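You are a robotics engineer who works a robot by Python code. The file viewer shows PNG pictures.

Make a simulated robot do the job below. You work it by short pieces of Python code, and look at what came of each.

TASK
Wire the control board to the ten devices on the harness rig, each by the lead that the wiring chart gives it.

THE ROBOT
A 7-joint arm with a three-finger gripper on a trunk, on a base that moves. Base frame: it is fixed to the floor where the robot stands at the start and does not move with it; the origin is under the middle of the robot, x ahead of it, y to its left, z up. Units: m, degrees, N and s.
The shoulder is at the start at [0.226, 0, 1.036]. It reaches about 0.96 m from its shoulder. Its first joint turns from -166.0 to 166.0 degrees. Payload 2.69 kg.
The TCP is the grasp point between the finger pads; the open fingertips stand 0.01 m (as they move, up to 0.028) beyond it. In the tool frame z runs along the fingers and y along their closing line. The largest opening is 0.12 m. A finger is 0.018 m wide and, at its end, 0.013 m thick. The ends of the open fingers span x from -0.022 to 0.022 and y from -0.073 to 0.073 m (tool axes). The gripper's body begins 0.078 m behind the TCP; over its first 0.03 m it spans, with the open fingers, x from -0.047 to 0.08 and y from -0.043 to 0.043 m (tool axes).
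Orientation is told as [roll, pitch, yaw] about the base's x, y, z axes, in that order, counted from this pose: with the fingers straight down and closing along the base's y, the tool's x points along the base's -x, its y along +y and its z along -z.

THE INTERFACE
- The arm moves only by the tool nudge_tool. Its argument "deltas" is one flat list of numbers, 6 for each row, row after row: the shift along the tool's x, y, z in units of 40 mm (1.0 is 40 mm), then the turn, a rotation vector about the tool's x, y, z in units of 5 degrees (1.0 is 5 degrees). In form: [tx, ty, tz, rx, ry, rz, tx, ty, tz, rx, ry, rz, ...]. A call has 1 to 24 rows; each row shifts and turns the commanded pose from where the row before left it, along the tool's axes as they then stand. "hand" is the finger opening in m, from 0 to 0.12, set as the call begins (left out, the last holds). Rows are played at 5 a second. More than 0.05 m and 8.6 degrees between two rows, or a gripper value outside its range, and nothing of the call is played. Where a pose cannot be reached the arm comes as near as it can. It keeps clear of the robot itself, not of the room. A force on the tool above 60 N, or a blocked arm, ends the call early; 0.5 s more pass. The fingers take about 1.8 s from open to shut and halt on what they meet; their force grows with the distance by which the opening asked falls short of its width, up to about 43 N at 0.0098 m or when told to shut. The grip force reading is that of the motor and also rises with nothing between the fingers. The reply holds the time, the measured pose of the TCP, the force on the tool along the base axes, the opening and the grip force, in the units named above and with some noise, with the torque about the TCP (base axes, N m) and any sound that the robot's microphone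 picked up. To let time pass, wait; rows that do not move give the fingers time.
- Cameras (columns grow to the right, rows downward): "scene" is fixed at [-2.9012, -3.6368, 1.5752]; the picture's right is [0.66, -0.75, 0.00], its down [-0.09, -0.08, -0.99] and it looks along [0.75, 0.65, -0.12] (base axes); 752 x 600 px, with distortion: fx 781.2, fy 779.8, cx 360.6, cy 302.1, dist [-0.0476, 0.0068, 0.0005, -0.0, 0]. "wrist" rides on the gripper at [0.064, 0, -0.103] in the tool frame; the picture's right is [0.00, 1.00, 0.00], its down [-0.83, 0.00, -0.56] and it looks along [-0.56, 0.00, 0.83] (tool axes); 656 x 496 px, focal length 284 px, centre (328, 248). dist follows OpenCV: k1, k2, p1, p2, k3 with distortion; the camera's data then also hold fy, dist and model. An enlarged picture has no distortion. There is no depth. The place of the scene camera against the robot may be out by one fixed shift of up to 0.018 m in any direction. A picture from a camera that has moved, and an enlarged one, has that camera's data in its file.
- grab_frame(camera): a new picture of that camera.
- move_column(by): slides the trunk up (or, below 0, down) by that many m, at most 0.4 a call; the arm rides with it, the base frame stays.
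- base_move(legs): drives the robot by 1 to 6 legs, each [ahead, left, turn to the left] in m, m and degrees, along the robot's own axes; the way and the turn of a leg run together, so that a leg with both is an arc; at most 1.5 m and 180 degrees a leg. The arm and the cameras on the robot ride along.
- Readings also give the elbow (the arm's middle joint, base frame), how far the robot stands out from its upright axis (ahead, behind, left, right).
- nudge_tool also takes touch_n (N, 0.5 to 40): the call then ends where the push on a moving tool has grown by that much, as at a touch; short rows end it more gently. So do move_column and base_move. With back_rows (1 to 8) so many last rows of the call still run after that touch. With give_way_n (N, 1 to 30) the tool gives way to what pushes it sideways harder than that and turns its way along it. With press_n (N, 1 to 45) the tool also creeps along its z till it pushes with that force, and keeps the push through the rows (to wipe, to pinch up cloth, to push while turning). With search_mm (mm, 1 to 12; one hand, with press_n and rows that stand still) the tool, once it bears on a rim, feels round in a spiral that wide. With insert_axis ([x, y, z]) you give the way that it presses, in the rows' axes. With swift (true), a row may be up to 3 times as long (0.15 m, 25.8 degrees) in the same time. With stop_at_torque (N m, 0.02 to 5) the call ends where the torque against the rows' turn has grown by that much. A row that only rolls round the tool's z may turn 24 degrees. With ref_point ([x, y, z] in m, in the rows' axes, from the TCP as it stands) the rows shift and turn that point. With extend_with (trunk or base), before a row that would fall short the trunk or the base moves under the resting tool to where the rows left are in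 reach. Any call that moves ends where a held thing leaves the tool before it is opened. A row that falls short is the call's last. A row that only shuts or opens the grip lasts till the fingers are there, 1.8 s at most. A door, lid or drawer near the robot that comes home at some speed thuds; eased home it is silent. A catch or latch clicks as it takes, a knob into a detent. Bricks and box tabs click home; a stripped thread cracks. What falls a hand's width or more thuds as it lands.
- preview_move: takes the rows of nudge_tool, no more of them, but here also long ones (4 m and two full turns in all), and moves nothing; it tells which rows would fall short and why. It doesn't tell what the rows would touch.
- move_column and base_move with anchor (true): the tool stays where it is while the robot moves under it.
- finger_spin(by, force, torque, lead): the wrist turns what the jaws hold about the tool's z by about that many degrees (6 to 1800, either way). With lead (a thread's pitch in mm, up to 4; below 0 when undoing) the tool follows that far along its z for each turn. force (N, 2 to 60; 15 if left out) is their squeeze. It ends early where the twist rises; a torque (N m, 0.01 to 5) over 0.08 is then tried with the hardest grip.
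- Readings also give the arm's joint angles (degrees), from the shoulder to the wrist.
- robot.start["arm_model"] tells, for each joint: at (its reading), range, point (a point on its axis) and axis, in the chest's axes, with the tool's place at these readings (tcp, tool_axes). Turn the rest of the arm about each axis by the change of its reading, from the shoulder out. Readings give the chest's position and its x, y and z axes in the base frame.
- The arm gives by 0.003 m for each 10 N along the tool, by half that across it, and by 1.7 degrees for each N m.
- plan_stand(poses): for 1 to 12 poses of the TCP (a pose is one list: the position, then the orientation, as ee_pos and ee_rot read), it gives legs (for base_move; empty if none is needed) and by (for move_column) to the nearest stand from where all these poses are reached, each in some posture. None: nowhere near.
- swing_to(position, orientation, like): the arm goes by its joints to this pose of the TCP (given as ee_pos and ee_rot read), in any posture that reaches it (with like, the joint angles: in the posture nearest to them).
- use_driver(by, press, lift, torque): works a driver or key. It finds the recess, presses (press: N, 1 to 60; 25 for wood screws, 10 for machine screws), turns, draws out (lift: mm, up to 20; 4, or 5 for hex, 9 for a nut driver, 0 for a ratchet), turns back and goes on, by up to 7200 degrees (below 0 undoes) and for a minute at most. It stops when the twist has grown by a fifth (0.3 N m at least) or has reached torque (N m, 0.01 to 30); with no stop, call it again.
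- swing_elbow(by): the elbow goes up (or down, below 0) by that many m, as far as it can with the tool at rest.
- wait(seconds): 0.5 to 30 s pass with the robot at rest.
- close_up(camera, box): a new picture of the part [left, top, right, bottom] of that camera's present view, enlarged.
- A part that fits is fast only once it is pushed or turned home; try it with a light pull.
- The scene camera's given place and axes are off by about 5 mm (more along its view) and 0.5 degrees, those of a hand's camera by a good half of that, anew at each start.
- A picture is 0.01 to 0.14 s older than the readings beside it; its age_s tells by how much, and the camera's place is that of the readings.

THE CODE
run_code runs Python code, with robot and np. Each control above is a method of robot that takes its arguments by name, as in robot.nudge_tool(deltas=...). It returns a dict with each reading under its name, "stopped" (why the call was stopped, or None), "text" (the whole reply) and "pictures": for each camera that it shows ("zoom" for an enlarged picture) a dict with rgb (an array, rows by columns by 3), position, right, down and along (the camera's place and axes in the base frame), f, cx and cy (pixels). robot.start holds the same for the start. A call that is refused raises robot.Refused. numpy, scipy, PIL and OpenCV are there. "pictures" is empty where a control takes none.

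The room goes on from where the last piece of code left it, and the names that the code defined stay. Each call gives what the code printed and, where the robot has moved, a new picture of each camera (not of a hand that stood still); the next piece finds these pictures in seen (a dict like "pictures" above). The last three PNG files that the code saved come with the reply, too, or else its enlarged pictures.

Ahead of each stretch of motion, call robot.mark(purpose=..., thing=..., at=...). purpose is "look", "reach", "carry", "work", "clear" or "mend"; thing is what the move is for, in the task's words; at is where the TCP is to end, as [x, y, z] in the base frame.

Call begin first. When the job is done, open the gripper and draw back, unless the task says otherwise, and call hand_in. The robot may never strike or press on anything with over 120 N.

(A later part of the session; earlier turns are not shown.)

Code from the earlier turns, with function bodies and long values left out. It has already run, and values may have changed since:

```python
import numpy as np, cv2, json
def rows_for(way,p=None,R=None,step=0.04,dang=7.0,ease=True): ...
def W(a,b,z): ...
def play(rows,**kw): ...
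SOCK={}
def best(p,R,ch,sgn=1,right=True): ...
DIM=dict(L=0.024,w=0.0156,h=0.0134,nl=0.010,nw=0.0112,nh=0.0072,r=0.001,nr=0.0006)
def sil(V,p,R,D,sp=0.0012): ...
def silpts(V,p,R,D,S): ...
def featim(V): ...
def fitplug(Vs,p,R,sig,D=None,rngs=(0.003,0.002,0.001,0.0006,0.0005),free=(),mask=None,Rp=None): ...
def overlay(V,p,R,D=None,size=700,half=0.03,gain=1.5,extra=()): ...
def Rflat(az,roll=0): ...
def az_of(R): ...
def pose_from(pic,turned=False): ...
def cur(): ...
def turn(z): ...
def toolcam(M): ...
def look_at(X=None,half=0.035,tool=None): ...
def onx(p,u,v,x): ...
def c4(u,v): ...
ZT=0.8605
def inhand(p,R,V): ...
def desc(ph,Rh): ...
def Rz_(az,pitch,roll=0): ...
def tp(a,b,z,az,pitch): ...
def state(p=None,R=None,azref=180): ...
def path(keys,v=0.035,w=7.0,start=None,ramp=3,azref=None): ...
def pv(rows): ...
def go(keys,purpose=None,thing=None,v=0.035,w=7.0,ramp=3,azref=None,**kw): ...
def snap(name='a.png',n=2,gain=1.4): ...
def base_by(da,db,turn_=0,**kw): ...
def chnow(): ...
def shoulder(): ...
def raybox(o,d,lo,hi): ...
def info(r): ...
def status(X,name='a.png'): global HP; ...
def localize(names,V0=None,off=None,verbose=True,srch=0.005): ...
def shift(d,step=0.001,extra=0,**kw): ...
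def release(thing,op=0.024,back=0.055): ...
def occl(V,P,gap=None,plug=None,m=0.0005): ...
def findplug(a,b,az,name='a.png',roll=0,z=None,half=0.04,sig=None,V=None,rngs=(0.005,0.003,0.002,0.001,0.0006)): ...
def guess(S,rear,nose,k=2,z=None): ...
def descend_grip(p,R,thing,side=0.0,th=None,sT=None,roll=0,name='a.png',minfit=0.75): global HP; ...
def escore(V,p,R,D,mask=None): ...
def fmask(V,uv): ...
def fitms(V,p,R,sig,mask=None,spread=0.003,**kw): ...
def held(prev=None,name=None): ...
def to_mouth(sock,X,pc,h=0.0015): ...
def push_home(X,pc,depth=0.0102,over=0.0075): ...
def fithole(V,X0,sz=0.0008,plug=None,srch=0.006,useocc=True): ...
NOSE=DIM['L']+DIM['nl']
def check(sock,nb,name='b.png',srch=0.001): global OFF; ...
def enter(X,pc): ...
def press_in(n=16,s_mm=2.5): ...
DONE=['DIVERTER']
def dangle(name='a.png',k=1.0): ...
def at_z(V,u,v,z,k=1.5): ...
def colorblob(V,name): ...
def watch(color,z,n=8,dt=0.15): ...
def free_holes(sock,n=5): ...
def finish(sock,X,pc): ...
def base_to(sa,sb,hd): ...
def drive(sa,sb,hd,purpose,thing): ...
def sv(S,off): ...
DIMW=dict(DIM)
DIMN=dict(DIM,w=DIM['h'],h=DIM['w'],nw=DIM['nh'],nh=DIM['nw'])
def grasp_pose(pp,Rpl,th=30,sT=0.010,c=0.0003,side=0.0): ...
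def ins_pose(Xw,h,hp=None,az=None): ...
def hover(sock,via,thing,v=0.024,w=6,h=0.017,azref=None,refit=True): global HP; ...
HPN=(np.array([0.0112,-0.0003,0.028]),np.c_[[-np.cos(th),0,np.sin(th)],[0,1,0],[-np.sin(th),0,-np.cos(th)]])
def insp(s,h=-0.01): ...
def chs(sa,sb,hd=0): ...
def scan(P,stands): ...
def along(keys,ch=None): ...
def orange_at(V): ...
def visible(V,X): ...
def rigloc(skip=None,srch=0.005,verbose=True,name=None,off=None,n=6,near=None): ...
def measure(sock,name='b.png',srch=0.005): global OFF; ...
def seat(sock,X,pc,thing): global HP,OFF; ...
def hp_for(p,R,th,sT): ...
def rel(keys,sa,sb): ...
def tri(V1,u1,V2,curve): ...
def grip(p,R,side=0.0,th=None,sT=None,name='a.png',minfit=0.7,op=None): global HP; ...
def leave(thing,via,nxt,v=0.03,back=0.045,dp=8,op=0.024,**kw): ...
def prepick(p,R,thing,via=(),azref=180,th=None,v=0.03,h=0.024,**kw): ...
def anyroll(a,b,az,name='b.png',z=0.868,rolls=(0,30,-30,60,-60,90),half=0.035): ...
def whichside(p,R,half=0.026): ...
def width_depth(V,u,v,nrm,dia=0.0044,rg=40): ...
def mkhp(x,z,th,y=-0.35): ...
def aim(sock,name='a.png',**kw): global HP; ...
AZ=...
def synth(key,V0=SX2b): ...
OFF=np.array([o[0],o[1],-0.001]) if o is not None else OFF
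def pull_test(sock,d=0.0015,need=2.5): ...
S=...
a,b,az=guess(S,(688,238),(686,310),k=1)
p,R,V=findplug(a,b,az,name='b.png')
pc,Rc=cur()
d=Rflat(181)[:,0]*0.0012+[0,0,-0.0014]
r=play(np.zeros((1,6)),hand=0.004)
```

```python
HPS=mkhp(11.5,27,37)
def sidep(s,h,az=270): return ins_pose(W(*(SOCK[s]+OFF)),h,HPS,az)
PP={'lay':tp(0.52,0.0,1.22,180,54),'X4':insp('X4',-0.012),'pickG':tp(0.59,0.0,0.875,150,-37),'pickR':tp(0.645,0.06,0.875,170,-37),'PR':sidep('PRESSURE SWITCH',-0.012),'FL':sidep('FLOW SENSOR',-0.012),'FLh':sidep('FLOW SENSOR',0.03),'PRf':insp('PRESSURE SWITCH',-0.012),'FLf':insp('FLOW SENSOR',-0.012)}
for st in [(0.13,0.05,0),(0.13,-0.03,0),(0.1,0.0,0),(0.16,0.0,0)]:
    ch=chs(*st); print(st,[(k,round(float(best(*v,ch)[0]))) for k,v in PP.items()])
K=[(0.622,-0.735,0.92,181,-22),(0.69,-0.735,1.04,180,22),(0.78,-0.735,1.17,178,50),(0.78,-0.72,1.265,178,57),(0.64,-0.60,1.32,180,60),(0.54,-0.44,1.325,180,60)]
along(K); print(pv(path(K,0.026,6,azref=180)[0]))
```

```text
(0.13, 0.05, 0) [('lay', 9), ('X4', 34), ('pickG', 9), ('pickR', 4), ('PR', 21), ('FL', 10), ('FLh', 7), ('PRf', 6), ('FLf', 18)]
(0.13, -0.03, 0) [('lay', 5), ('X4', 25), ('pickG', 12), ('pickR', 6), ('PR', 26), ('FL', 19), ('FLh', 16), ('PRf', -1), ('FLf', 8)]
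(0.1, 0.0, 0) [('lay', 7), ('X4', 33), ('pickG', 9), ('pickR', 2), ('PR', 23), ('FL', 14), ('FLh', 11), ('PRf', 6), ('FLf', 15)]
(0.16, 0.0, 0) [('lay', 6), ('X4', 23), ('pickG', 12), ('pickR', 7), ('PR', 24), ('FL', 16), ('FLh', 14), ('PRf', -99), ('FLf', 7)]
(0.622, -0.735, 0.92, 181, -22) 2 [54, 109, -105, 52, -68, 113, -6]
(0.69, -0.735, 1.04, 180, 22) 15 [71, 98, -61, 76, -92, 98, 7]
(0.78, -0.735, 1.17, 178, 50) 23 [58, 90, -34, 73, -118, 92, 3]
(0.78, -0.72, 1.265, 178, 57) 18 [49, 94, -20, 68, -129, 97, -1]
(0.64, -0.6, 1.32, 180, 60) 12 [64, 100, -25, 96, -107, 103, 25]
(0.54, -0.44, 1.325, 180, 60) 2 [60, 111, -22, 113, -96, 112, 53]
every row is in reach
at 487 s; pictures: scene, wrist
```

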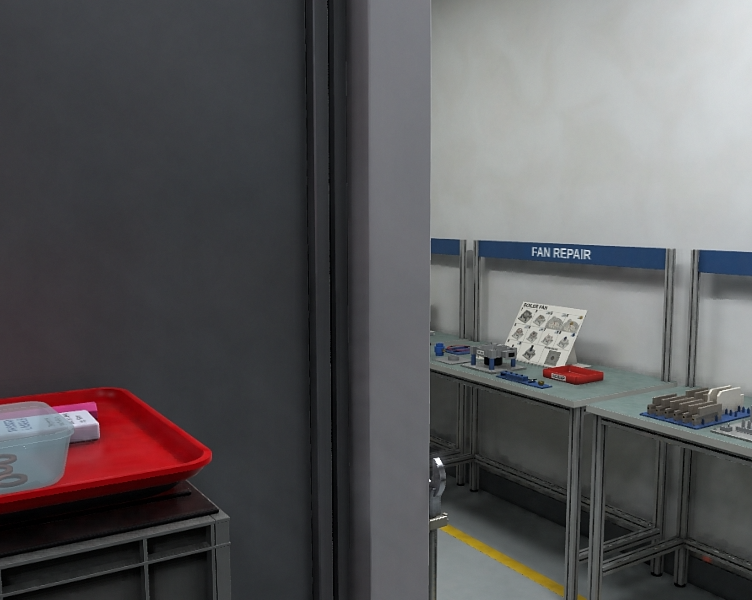

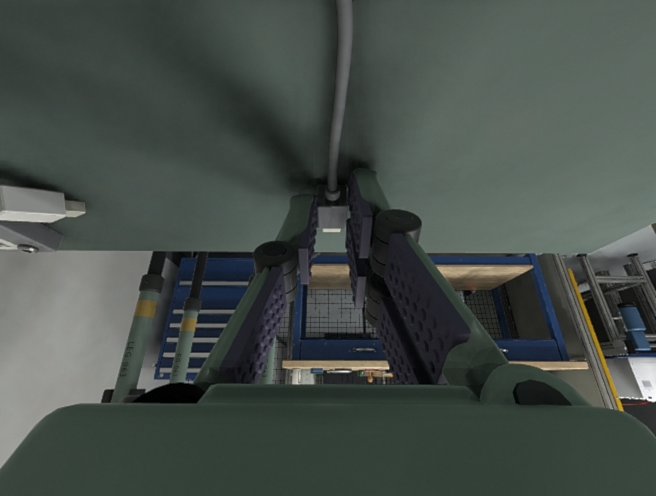

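```python
K=[(0.622,-0.735,0.92,181,-22),(0.69,-0.735,1.04,180,22),(0.78,-0.735,1.17,178,50),(0.77,-0.72,1.265,178,57),(0.61,-0.62,1.315,180,59),(0.54,-0.462,1.32,180,60)]
r=go(K,'carry','grey lead to X4',v=0.025,w=6,azref=180)
if r is not None:
    r=drive(0.13,0.045,0,'carry','grey lead to X4')
    S=snap('a.png',n=2); V=dangle('b.png'); HP=held()
```

```text
37 rows; t 495.3 tip [  0.5388  -0.4627   1.3182 180.1614  60.2491] F [0.3, -0.1, -0.2] gap 0.0162 42.0 q [78.2, 114.7, -25.6, 113.8, -85.3, 94.6, 51.3]  []
base [-0.0759, 0.0745, -18.1] t 500.6 shoulder [0.132 0.049 1.039] tip [  0.5359  -0.0054   1.3174 179.4536  60.2571] 
in hand {'pos': [8.9, -0.1, 29.1], 'theta': np.float64(30.7), 'yaw': np.float64(-0.2), 'roll': np.float64(0.9)} 0.94 0.81
at 505 s; pictures: scene, wrist, a.png, b.png
```

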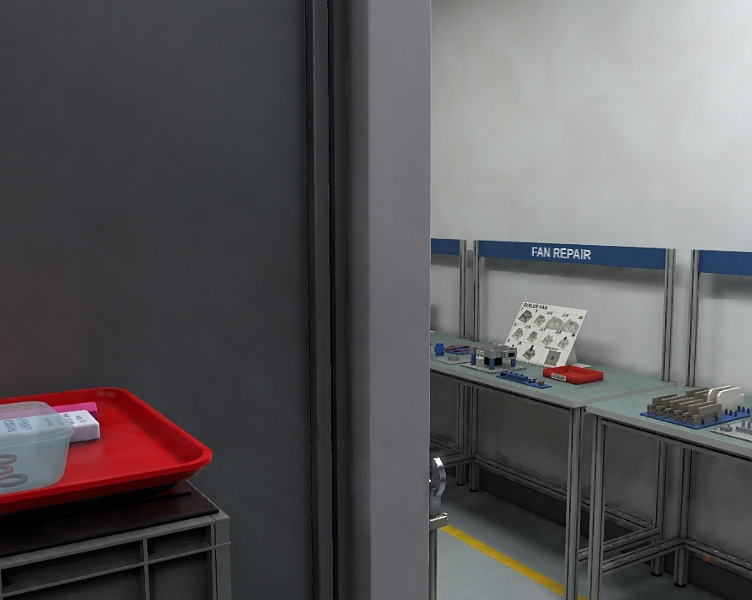

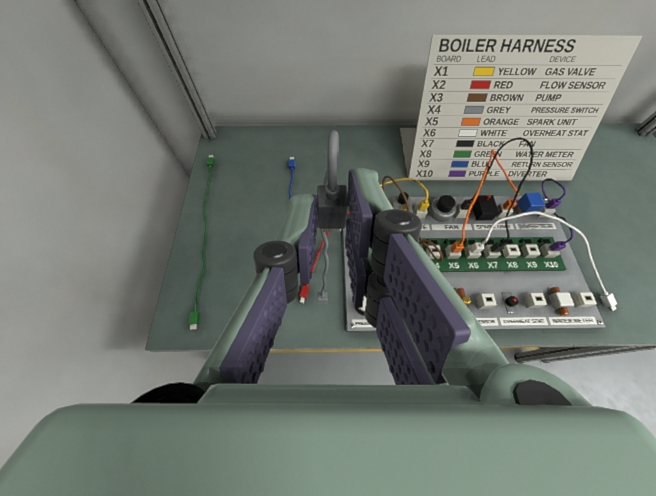

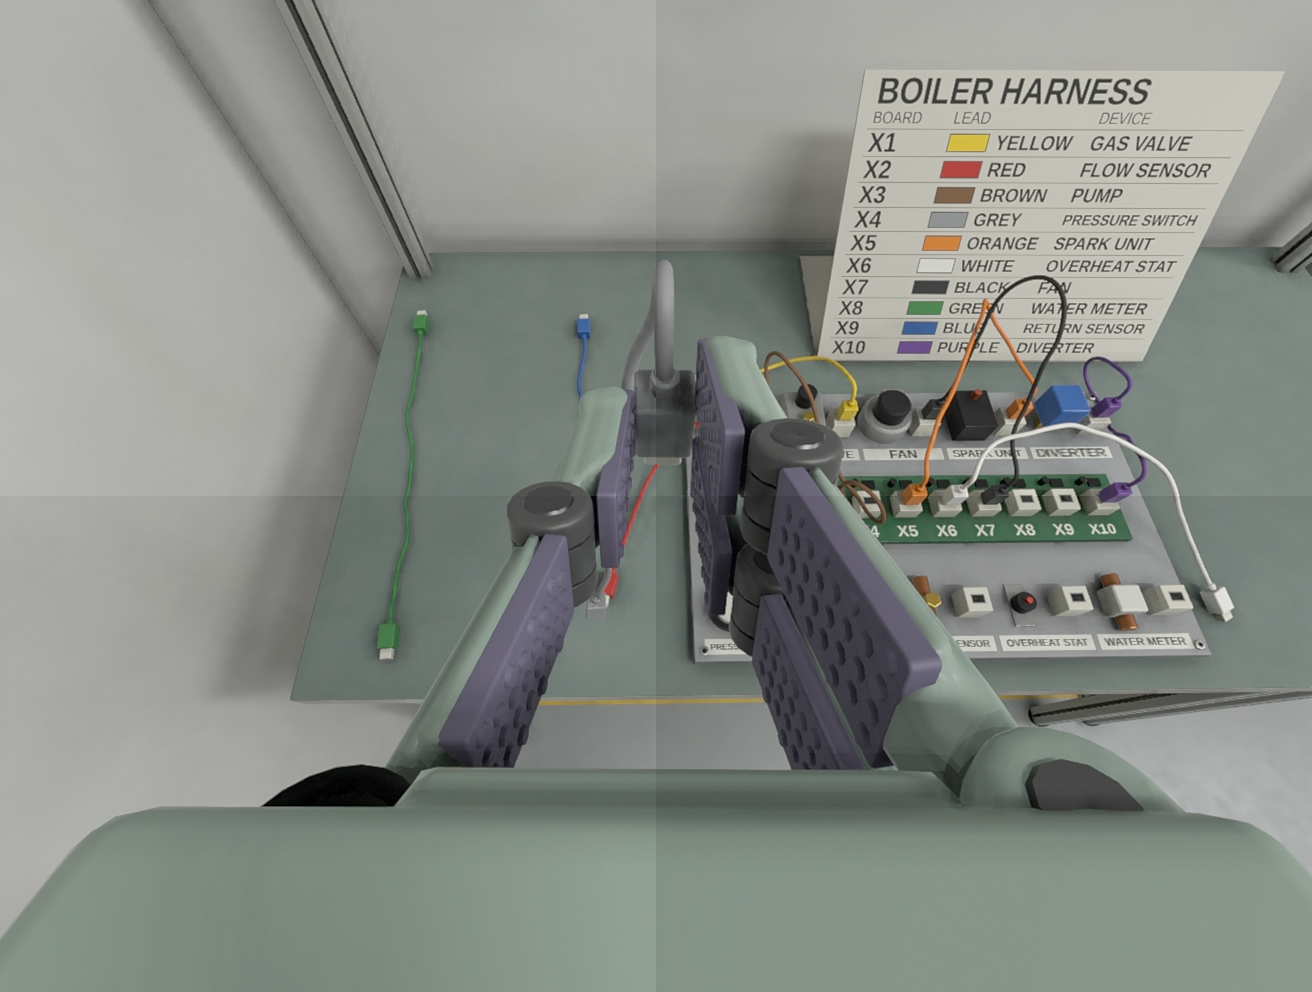

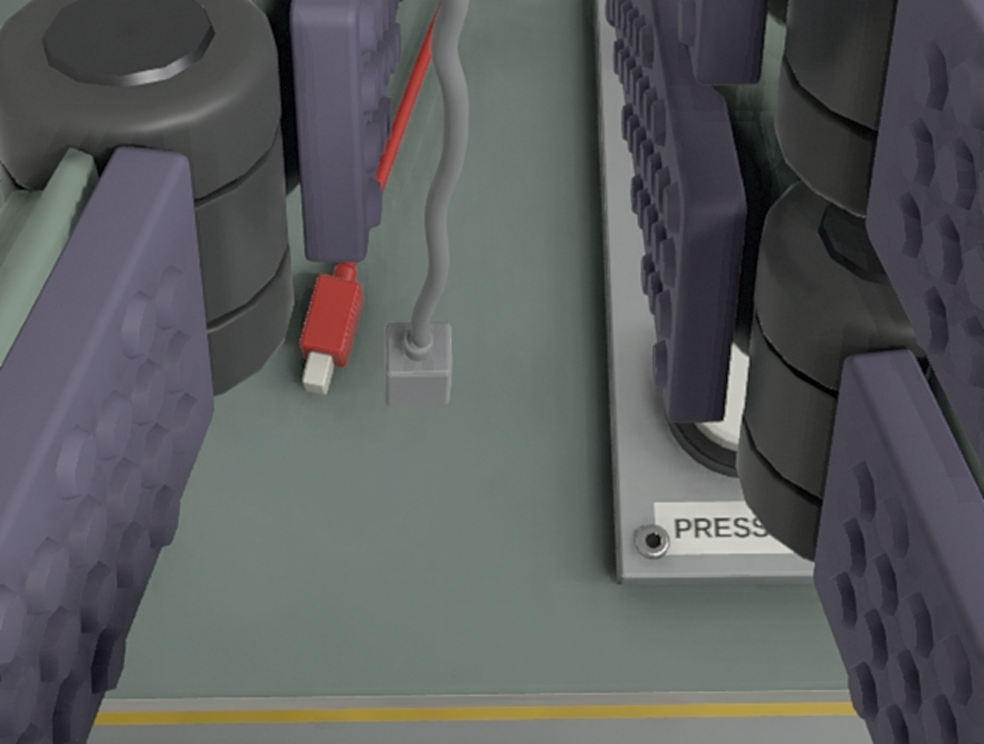

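```python
print('red',at_z(V,340,280,0.868),at_z(V,317,385,0.868),'grey',at_z(V,418,385,0.975))
r=robot.wait(seconds=5)
V=dangle('a.png'); V2=dangle('b.png'); V3=dangle('c.png')
```

```text
red [0.6489 0.0438 0.868 ] [0.6154 0.0497 0.868 ] grey [0.5849 0.0154 0.975 ]
at 510 s; pictures: scene, wrist, a.png, b.png, c.png
```

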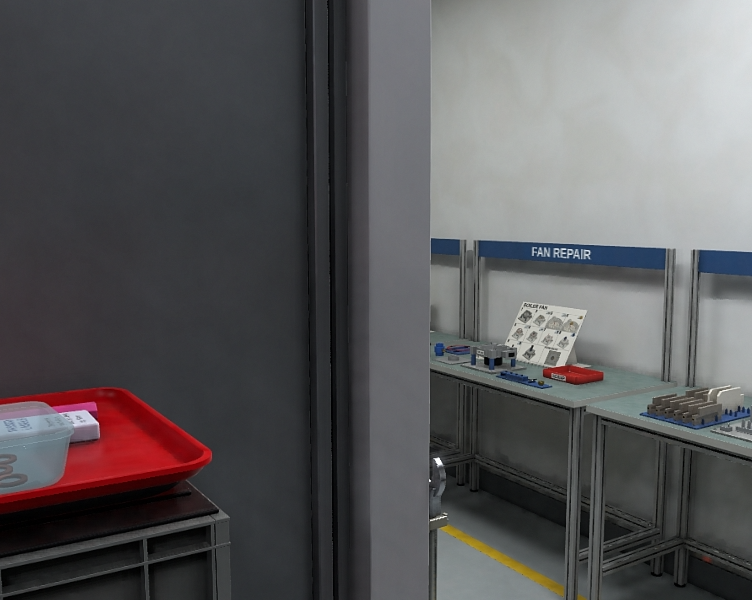

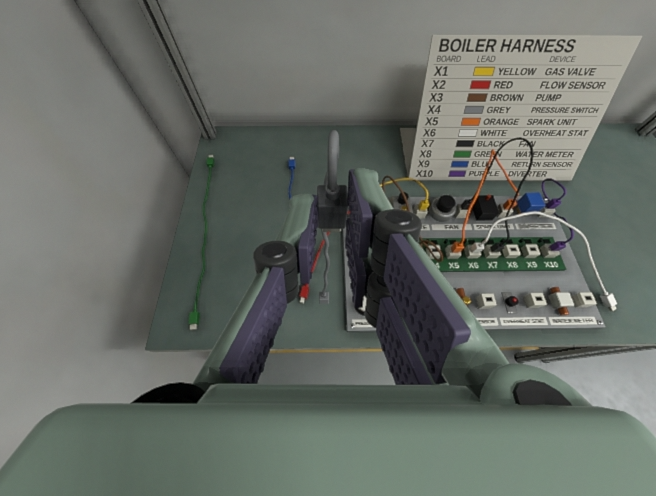

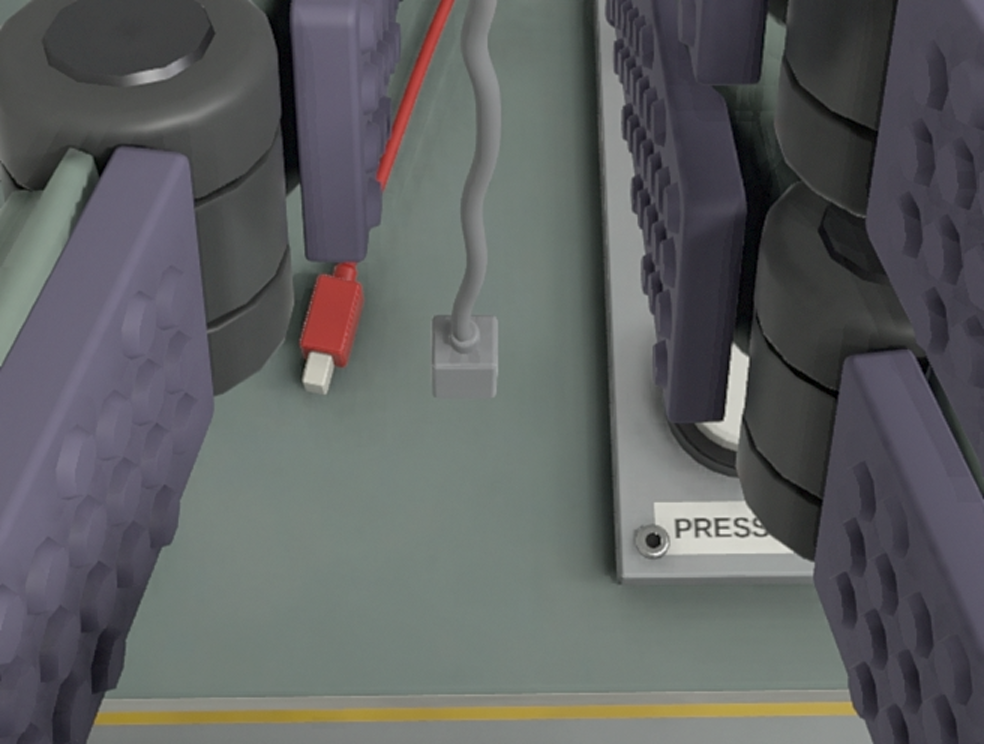

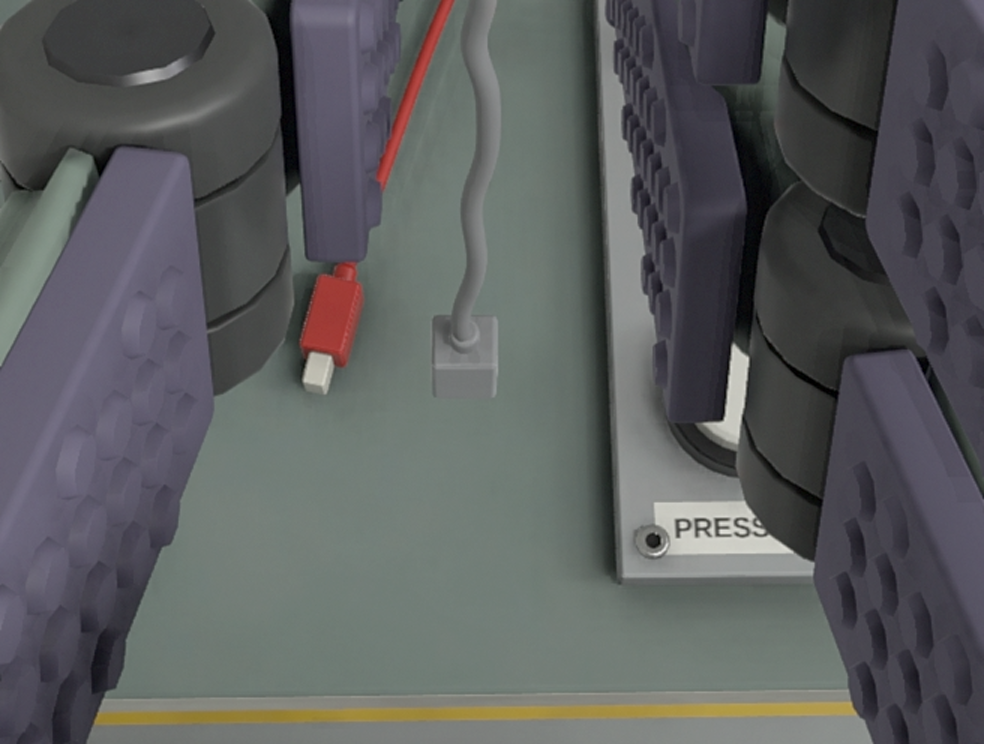

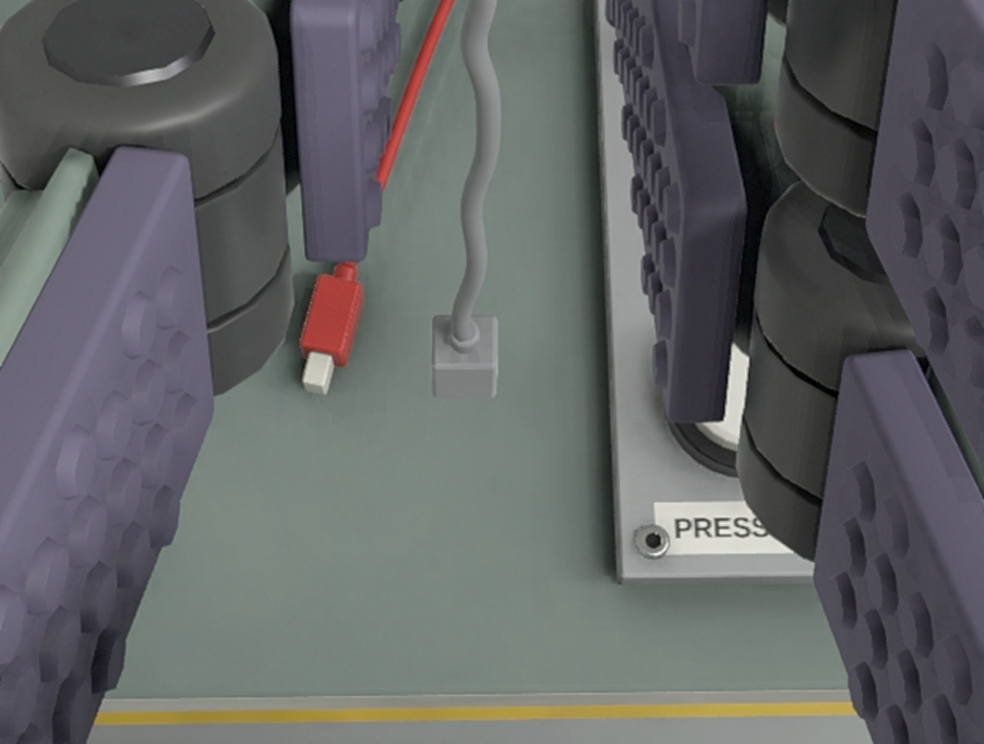

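```python
o=rigloc(None,near=SOCK['X4'],srch=0.008)
OFF=np.array([0,-0.002,-0.001]) if o is None else np.array([o[0],o[1],-0.001])
K2=[(0.516,0.012,1.235,180,57),(0.52,0.01,1.205,180,56),(0.55,-0.002,1.165,180,55),(0.588,-0.05,1.11,180,55),(0.618,-0.13,1.055,180,56),(0.675,-0.228,1.005,181,58)]
r=hover('X4',K2,'grey lead to X4',v=0.02,refit=False)
if r is not None:
    S=snap('a.png',n=2)
    X,pc=measure('X4',srch=0.006)
```

```text
offset mm [-2.7 -2.   3.3] sd/0.1mm [0.22 0.41 0.57] [('X6', 0.83, 0.33), ('GAS VALVE', 1.0, 0.54), ('X7', 0.98, 0.41)]
30 rows; t 518.0 tip [  0.7124  -0.232    0.9431 181.1864  59.4065] F [-0.2, 0.2, 0.0] gap 0.0162 43.2 q [87.7, 65.5, -65.3, 113.4, -119.8, 63.1, 14.1]  []
offset mm [-0.2 -4.1 -0.9] sd/0.1mm [0.08 0.07 0.1 ] [('X6', 0.85, 0.6), ('X2', 0.98, 0.28), ('GAS VALVE', 0.78, 0.5), ('X7', 1.0, 0.78), ('X1', 0.89, 0.81), ('FAN', 0.85, 0.47)]
in hand {'pos': [9.2, -0.2, 29.3], 'theta': np.float64(29.5), 'yaw': np.float64(-0.2), 'roll': np.float64(0.8)} 0.94 | hole [ 0.7191 -0.231   0.9001] vs map [ 0.7 -3.5 -0.9] fit 0.85 | nose-hole mm [-1.6 -0.6 17. ] axis [-0.019  0.    -1.   ]
at 521 s; pictures: scene, wrist, a.png, b.png
```

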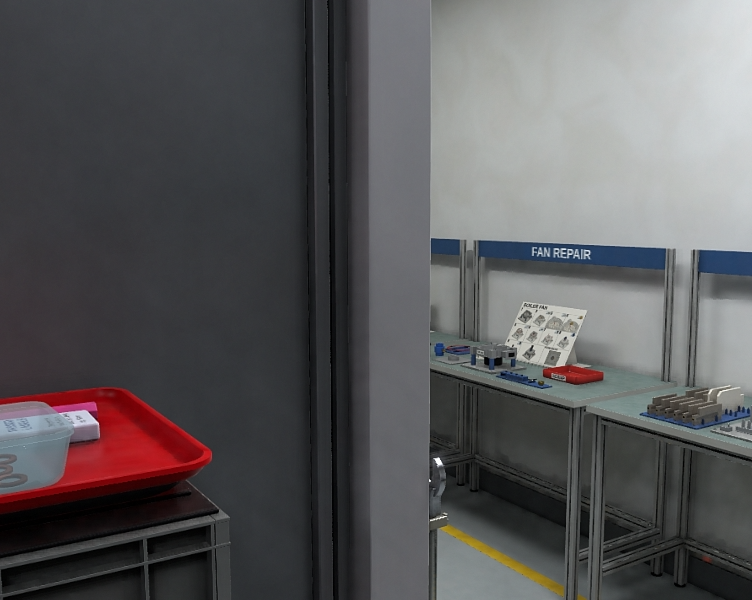

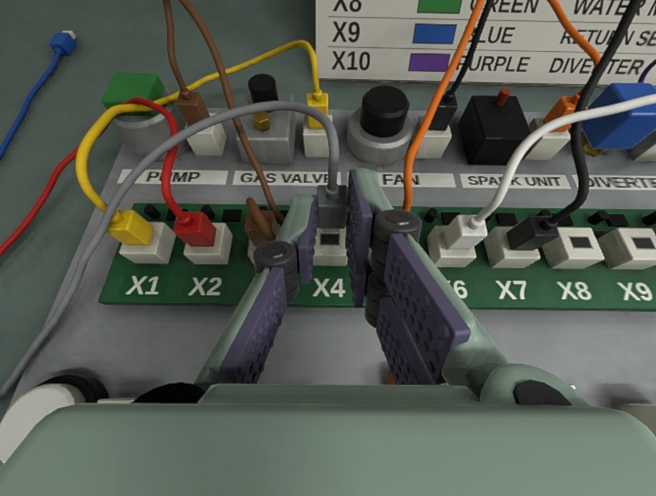

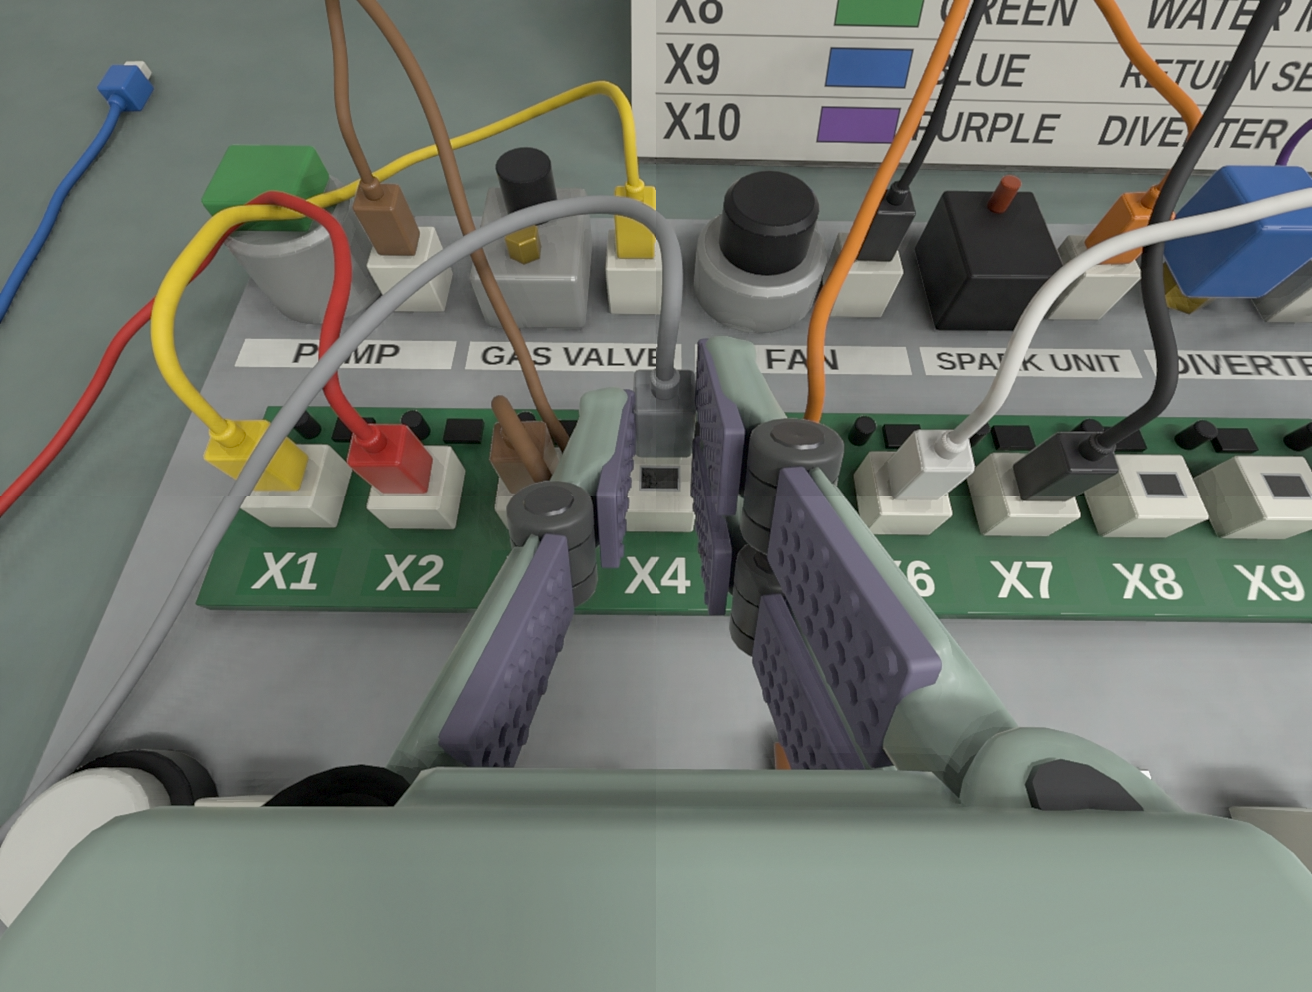

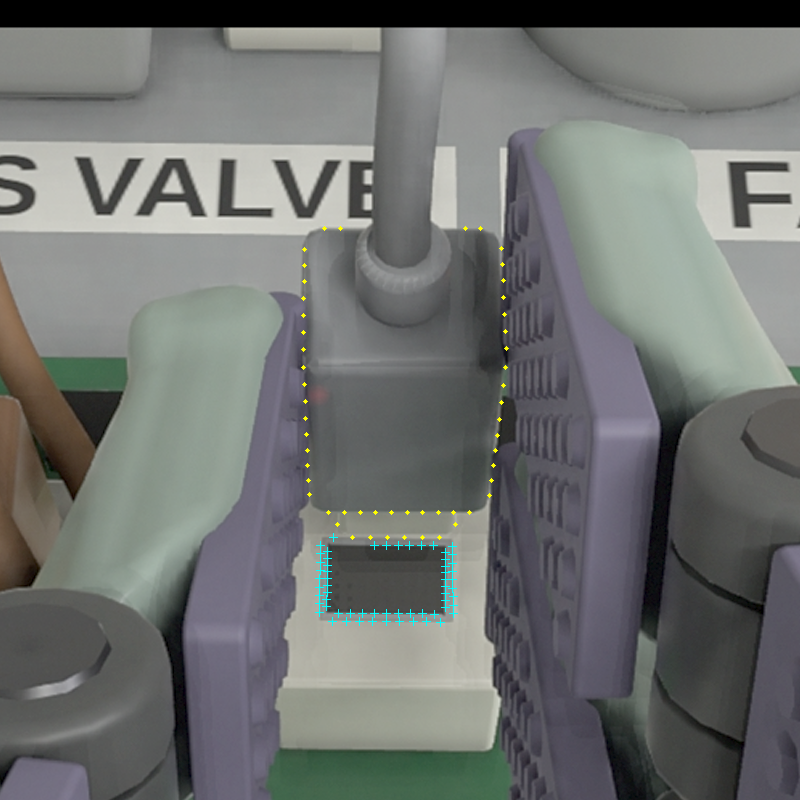

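```python
print(seat('X4',X,pc,'grey lead into X4'))
```

```text
offset mm [-1.8 -2.2 -1.1] sd/0.1mm [0.09 0.07 0.1 ] [('X6', 0.91, 0.39), ('X2', 1.0, 0.27), ('GAS VALVE', 0.82, 0.41), ('X7', 1.0, 0.77), ('X1', 0.94, 0.71), ('FAN', 0.84, 0.7)]
in hand {'pos': [9.2, -0.2, 28.7], 'theta': np.float64(30.5), 'yaw': np.float64(0.1), 'roll': np.float64(0.8)} 0.98 | hole [ 0.7175 -0.2292  0.8998] vs map [-0.9 -1.8 -1.2] fit 0.58 | nose-hole mm [-0.1  0.8  5.1] axis [ 0.013  0.003 -1.   ]
mouth F [-0.2, -0.3, -0.6] 
({'time_s': 528.7, 'wrist_force': [-0.7, 1.0, 1.8], 'mean force': [-0.97, 0.8, 8.27], 'moment': [0.04, -0.02, 0.01], 'finger_gap': 0.0162, 'grip_force': 42.6, 'stopped': 'stopped in row 3: it sank and bears again, or is held from two sides; the commanded pose is now the measured one'}, ['the tool went since the first touch: [-0.0022, 0.0009, -0.0096]', 'heard: snap', 'stopped in row 3: it sank and bears again, or is held from two sides; the commanded pose is now the measured one']) moved [ -2.6   0.1 -13.5]
pull: force [-0.19, 0.32, -2.12] gap 0.0162 []
pull: force [-0.86, 0.77, -8.03] gap 0.0162 []
SEATED X4
True
at 531 s; pictures: scene, wrist, b.png, c.png
```

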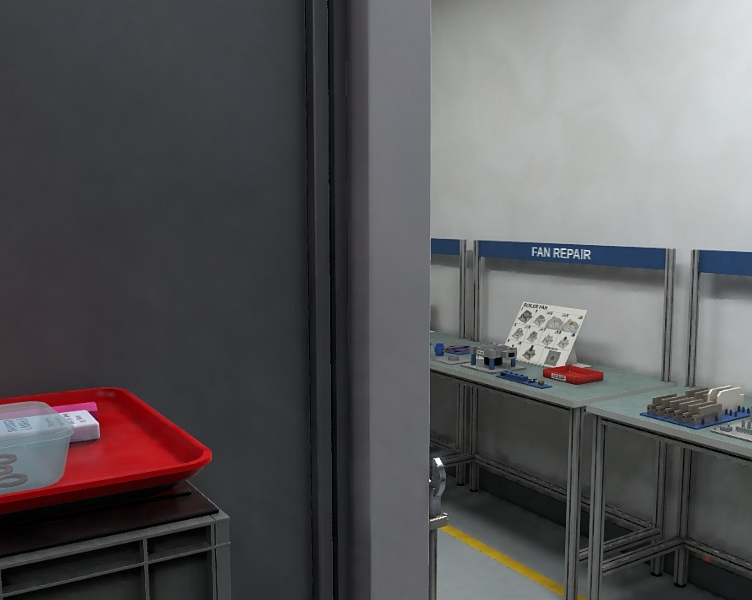

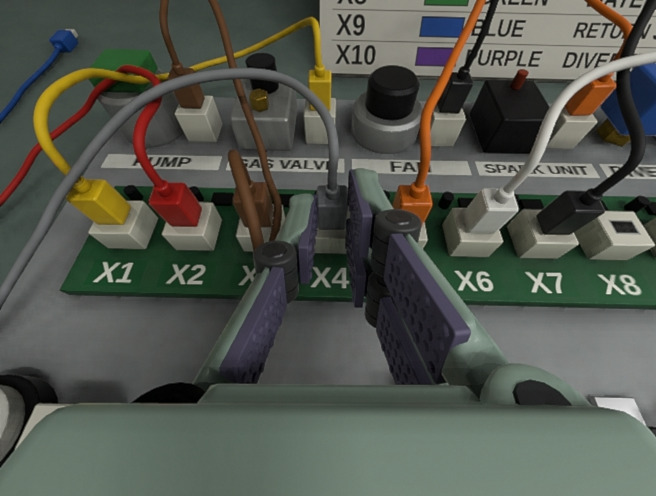

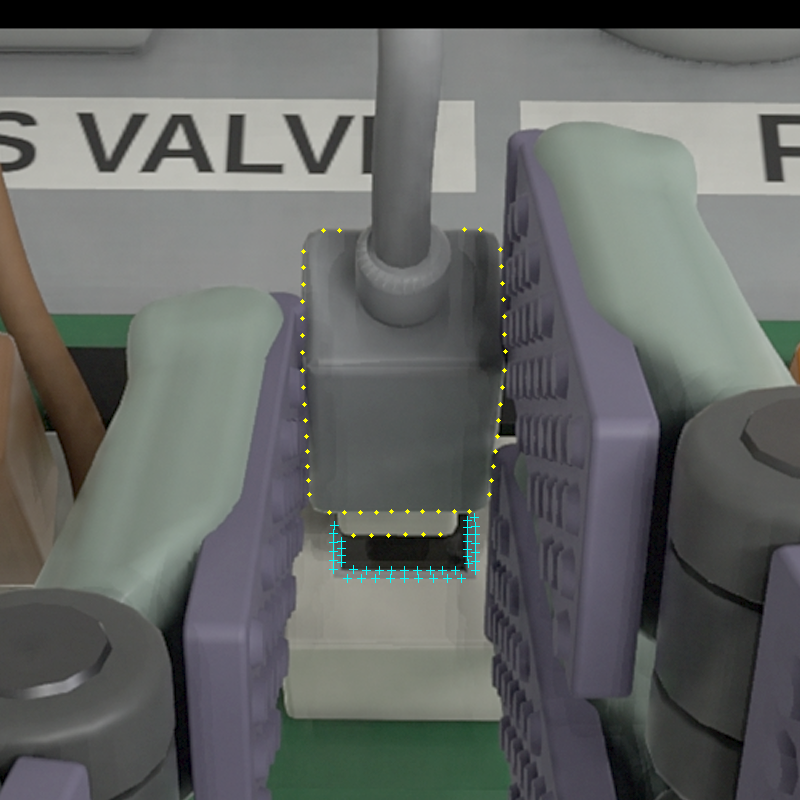

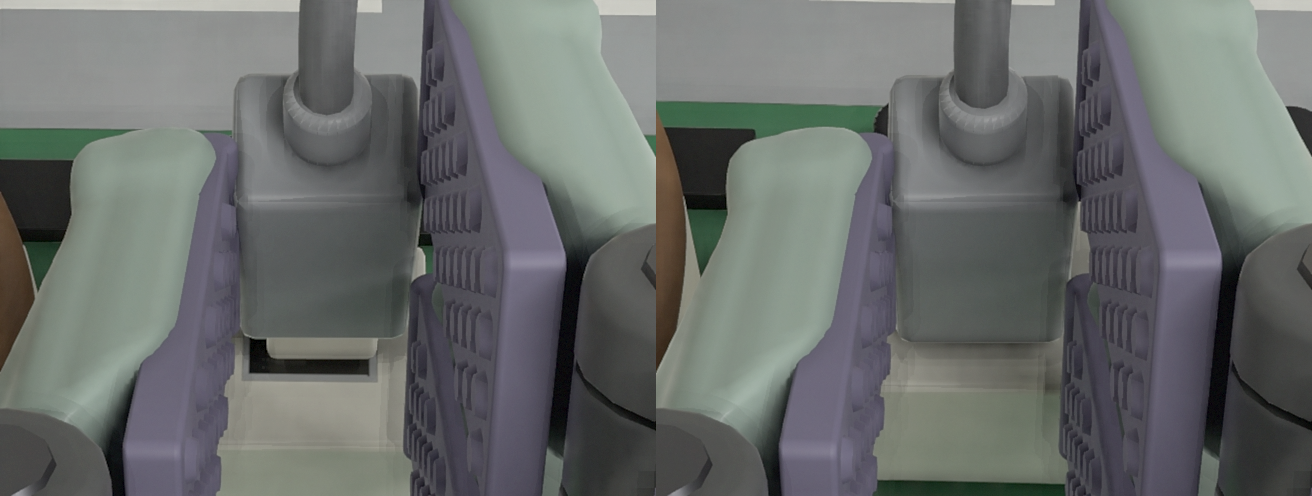

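```python
import inspect, types
names=[k for k,v in globals().items() if isinstance(v,types.FunctionType)]
print(names)
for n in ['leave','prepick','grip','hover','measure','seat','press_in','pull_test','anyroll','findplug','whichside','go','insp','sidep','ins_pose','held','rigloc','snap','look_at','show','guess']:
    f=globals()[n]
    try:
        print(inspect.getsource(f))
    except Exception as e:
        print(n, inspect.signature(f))
print(state())
print(DONE, AZ, DIM, DIMW, DIMN)
print(SOCK)
```

```text
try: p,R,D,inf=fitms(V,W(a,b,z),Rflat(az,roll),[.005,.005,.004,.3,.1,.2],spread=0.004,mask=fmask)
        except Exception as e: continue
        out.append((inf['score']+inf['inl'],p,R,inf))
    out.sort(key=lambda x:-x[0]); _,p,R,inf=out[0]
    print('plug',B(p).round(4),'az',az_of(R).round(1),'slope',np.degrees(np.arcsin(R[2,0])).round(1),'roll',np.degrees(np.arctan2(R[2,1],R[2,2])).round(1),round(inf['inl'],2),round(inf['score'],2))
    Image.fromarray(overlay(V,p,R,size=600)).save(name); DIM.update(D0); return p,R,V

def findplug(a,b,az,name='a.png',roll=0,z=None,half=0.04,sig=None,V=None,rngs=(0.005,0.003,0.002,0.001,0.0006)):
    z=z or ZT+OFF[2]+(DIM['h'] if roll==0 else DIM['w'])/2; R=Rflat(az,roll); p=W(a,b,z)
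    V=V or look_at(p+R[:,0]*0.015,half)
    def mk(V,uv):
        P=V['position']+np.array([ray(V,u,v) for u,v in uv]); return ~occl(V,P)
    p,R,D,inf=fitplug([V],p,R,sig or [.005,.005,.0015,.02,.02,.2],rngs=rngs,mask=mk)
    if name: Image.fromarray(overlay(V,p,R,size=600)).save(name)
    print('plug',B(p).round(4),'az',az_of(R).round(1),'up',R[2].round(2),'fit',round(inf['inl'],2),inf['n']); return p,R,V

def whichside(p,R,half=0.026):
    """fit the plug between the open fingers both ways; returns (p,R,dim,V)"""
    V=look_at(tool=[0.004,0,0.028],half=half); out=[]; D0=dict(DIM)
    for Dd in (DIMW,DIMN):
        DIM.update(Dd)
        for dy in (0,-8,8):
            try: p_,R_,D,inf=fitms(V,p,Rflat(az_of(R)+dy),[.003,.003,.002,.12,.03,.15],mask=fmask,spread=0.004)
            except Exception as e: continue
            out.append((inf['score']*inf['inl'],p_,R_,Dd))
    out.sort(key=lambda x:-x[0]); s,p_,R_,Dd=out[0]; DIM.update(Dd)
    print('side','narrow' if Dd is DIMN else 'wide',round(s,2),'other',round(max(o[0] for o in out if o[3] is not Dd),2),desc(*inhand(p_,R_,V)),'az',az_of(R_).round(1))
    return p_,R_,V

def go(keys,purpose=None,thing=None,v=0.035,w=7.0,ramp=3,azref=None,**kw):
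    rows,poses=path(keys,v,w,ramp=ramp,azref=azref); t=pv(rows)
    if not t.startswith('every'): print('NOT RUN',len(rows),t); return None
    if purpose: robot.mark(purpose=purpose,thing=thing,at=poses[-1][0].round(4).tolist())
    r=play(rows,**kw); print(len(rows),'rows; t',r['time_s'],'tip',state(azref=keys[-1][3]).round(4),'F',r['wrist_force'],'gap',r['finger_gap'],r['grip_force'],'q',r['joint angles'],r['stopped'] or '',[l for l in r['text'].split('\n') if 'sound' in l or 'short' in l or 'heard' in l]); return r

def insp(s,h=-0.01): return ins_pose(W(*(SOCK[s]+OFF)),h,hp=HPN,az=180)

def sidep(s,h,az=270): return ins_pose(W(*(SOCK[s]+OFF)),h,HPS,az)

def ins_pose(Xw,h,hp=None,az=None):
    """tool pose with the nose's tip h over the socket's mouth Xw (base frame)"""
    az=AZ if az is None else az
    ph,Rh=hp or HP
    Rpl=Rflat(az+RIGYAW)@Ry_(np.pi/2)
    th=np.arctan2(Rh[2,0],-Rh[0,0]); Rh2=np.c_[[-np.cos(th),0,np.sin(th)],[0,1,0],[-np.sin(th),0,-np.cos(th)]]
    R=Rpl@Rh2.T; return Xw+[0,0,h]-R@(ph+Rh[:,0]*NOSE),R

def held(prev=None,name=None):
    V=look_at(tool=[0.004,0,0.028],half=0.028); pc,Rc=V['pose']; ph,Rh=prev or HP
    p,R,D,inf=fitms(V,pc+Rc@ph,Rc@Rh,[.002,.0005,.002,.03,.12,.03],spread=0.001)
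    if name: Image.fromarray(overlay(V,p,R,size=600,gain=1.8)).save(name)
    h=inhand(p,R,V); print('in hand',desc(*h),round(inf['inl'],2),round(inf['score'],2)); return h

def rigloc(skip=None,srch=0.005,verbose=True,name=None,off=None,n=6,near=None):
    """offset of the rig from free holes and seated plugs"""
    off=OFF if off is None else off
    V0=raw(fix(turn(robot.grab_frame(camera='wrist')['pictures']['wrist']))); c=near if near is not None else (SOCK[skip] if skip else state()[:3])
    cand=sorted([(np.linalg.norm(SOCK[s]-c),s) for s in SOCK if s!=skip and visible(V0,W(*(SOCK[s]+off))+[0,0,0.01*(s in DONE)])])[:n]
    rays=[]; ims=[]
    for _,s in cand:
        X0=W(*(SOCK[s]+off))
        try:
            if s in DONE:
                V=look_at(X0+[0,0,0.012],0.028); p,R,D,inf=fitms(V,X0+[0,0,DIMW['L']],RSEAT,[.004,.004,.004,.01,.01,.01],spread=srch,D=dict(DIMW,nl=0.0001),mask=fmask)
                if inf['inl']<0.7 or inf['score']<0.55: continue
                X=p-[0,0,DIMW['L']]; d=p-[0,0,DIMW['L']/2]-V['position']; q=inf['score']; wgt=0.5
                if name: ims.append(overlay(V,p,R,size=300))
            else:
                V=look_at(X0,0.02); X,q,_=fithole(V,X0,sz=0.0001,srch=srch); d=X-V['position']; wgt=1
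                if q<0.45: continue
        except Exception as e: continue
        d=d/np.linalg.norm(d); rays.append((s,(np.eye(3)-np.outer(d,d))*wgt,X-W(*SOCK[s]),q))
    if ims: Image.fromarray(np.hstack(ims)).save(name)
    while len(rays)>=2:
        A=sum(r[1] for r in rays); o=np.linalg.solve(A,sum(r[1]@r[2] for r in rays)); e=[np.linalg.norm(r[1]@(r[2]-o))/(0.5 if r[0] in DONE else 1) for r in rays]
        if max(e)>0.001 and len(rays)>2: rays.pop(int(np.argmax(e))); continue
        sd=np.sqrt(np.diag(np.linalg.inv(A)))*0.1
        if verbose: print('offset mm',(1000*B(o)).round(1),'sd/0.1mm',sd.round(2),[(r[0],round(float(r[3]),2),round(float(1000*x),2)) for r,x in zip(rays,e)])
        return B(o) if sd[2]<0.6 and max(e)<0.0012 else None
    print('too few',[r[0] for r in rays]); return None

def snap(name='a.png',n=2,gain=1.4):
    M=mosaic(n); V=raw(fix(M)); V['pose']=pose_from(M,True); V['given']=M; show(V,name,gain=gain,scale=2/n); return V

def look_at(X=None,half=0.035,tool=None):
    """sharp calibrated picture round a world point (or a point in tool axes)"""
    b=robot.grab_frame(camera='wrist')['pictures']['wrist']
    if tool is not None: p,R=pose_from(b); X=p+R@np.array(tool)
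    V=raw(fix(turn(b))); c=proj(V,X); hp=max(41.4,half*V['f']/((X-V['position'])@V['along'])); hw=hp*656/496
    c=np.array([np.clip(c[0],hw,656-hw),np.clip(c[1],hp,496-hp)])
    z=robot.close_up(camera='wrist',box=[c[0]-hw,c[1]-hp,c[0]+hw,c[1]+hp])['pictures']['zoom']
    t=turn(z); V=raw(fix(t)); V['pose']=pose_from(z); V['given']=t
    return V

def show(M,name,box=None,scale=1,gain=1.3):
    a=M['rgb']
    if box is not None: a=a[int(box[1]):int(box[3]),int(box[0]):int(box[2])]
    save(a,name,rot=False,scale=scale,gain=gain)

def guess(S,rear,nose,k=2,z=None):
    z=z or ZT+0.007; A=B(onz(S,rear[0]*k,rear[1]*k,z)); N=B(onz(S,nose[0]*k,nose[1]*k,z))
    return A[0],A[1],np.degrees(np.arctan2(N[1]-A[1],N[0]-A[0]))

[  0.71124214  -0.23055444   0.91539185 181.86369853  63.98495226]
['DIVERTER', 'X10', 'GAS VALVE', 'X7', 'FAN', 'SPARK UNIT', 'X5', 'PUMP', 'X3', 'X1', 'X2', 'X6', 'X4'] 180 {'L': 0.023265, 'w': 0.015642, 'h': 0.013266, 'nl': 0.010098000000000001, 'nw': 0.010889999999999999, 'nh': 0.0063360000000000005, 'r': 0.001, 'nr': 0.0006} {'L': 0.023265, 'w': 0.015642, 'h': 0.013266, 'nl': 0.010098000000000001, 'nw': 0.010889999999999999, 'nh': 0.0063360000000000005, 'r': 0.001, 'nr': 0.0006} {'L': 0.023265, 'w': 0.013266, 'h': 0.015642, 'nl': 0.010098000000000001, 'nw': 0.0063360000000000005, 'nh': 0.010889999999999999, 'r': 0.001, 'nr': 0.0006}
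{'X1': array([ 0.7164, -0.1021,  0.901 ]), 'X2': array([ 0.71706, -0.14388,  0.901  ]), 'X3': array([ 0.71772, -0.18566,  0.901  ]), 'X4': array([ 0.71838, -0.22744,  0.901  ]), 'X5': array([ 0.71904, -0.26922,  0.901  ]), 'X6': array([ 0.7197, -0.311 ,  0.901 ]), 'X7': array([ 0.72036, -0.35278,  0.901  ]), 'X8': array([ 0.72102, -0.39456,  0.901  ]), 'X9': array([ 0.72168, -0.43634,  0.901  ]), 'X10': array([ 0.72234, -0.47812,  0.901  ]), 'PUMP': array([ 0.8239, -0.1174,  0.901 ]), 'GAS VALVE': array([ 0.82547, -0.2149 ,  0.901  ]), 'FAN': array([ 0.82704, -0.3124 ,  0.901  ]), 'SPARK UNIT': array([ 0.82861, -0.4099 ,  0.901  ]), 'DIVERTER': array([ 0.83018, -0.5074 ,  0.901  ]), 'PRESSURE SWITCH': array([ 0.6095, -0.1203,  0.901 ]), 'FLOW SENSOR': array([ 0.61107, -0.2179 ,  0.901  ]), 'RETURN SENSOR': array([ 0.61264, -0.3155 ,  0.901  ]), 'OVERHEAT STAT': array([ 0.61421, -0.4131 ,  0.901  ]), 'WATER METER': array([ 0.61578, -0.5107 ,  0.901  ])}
at 531 s; pictures: none, as the robot has not moved
```

```python
print(names)
S=snap('a.png',2)
print(state(), HP, HPN, HPS, NOSE, ZT, OFF)
```

```text
['save', 'ray', 'onz', 'proj', 'unrot', 'Rof', 'rotof', 'upd', 'cur', 'rows_for', 'rows_of', 'brief', 'W', 'B', 'fk', 'play', 'pv', 'zoom', 'mosaic', 'show', 'tri', 'Rb', 'ortho', 'holes', 'least_squares', 'c1', 'c2', 'cf', 'Rpick', 'Rins', 'chest', 'iks', 'ikq', 'allik', 'Ry_', 'wrap', 'aik', 'margin', 'best', 'tcp_for', 'camR', 'ct', 'toolcam', 'ony', 'addct', 'raw', 'patch', 'match', 'feat', 'f', 'fix', 'bundle', 'c3', 'map_coordinates', 'gaussian_filter', 'boxpts', 'parts', 'sil', 'silpts', 'featim', 'fitplug', 'overlay', 'Rflat', 'az_of', 'pose_from', 'turn', 'look_at', 'grasp_pose', 'onx', 'c4', 'inhand', 'desc', 'Rz_', 'tp', 'state', 'path', 'go', 'snap', 'held',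 'base_by', 'chnow', 'shoulder', 'ins_pose', 'fithole', 'aim', 'raybox', 'occl', 'info', 'status', 'localize', 'shift', 'release', 'findplug', 'guess', 'descend_grip', 'escore', 'fmask', 'fitms', 'to_mouth', 'push_home', 'pull_test', 'check', 'enter', 'press_in', 'prepick', 'grip', 'dangle', 'at_z', 'colorblob', 'watch', 'free_holes', 'hover', 'measure', 'seat', 'finish', 'leave', 'base_to', 'drive', 'sv', 'insp', 'chs', 'scan', 'along', 'orange_at', 'visible', 'rigloc', 'hp_for', 'rel', 'anyroll', 'whichside', 'width_depth', 'mkhp', 'synth', 'sidep']
[  0.71124214  -0.23055444   0.91539185 181.86369853  63.98495226] (array([ 0.00921127, -0.00024939,  0.02873249]), array([[-0.8612384 ,  0.00819095, -0.50813515],
       [ 0.00161345,  0.99990913,  0.01338353],
       [ 0.50819861,  0.01070656, -0.86117335]])) (array([ 0.0112, -0.0003,  0.028 ]), array([[-0.8571673 ,  0.        , -0.51503807],
       [ 0.        ,  1.        ,  0.        ],
       [ 0.51503807,  0.        , -0.8571673 ]])) (array([ 0.0115 , -0.00035,  0.027  ]), array([[-0.79863551,  0.        , -0.60181502],
       [ 0.        ,  1.        ,  0.        ],
       [ 0.60181502,  0.        , -0.79863551]])) 0.033363000000000004 0.8605 [-0.00177137 -0.00224951 -0.00113024]
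at 531 s; pictures: a.png
```

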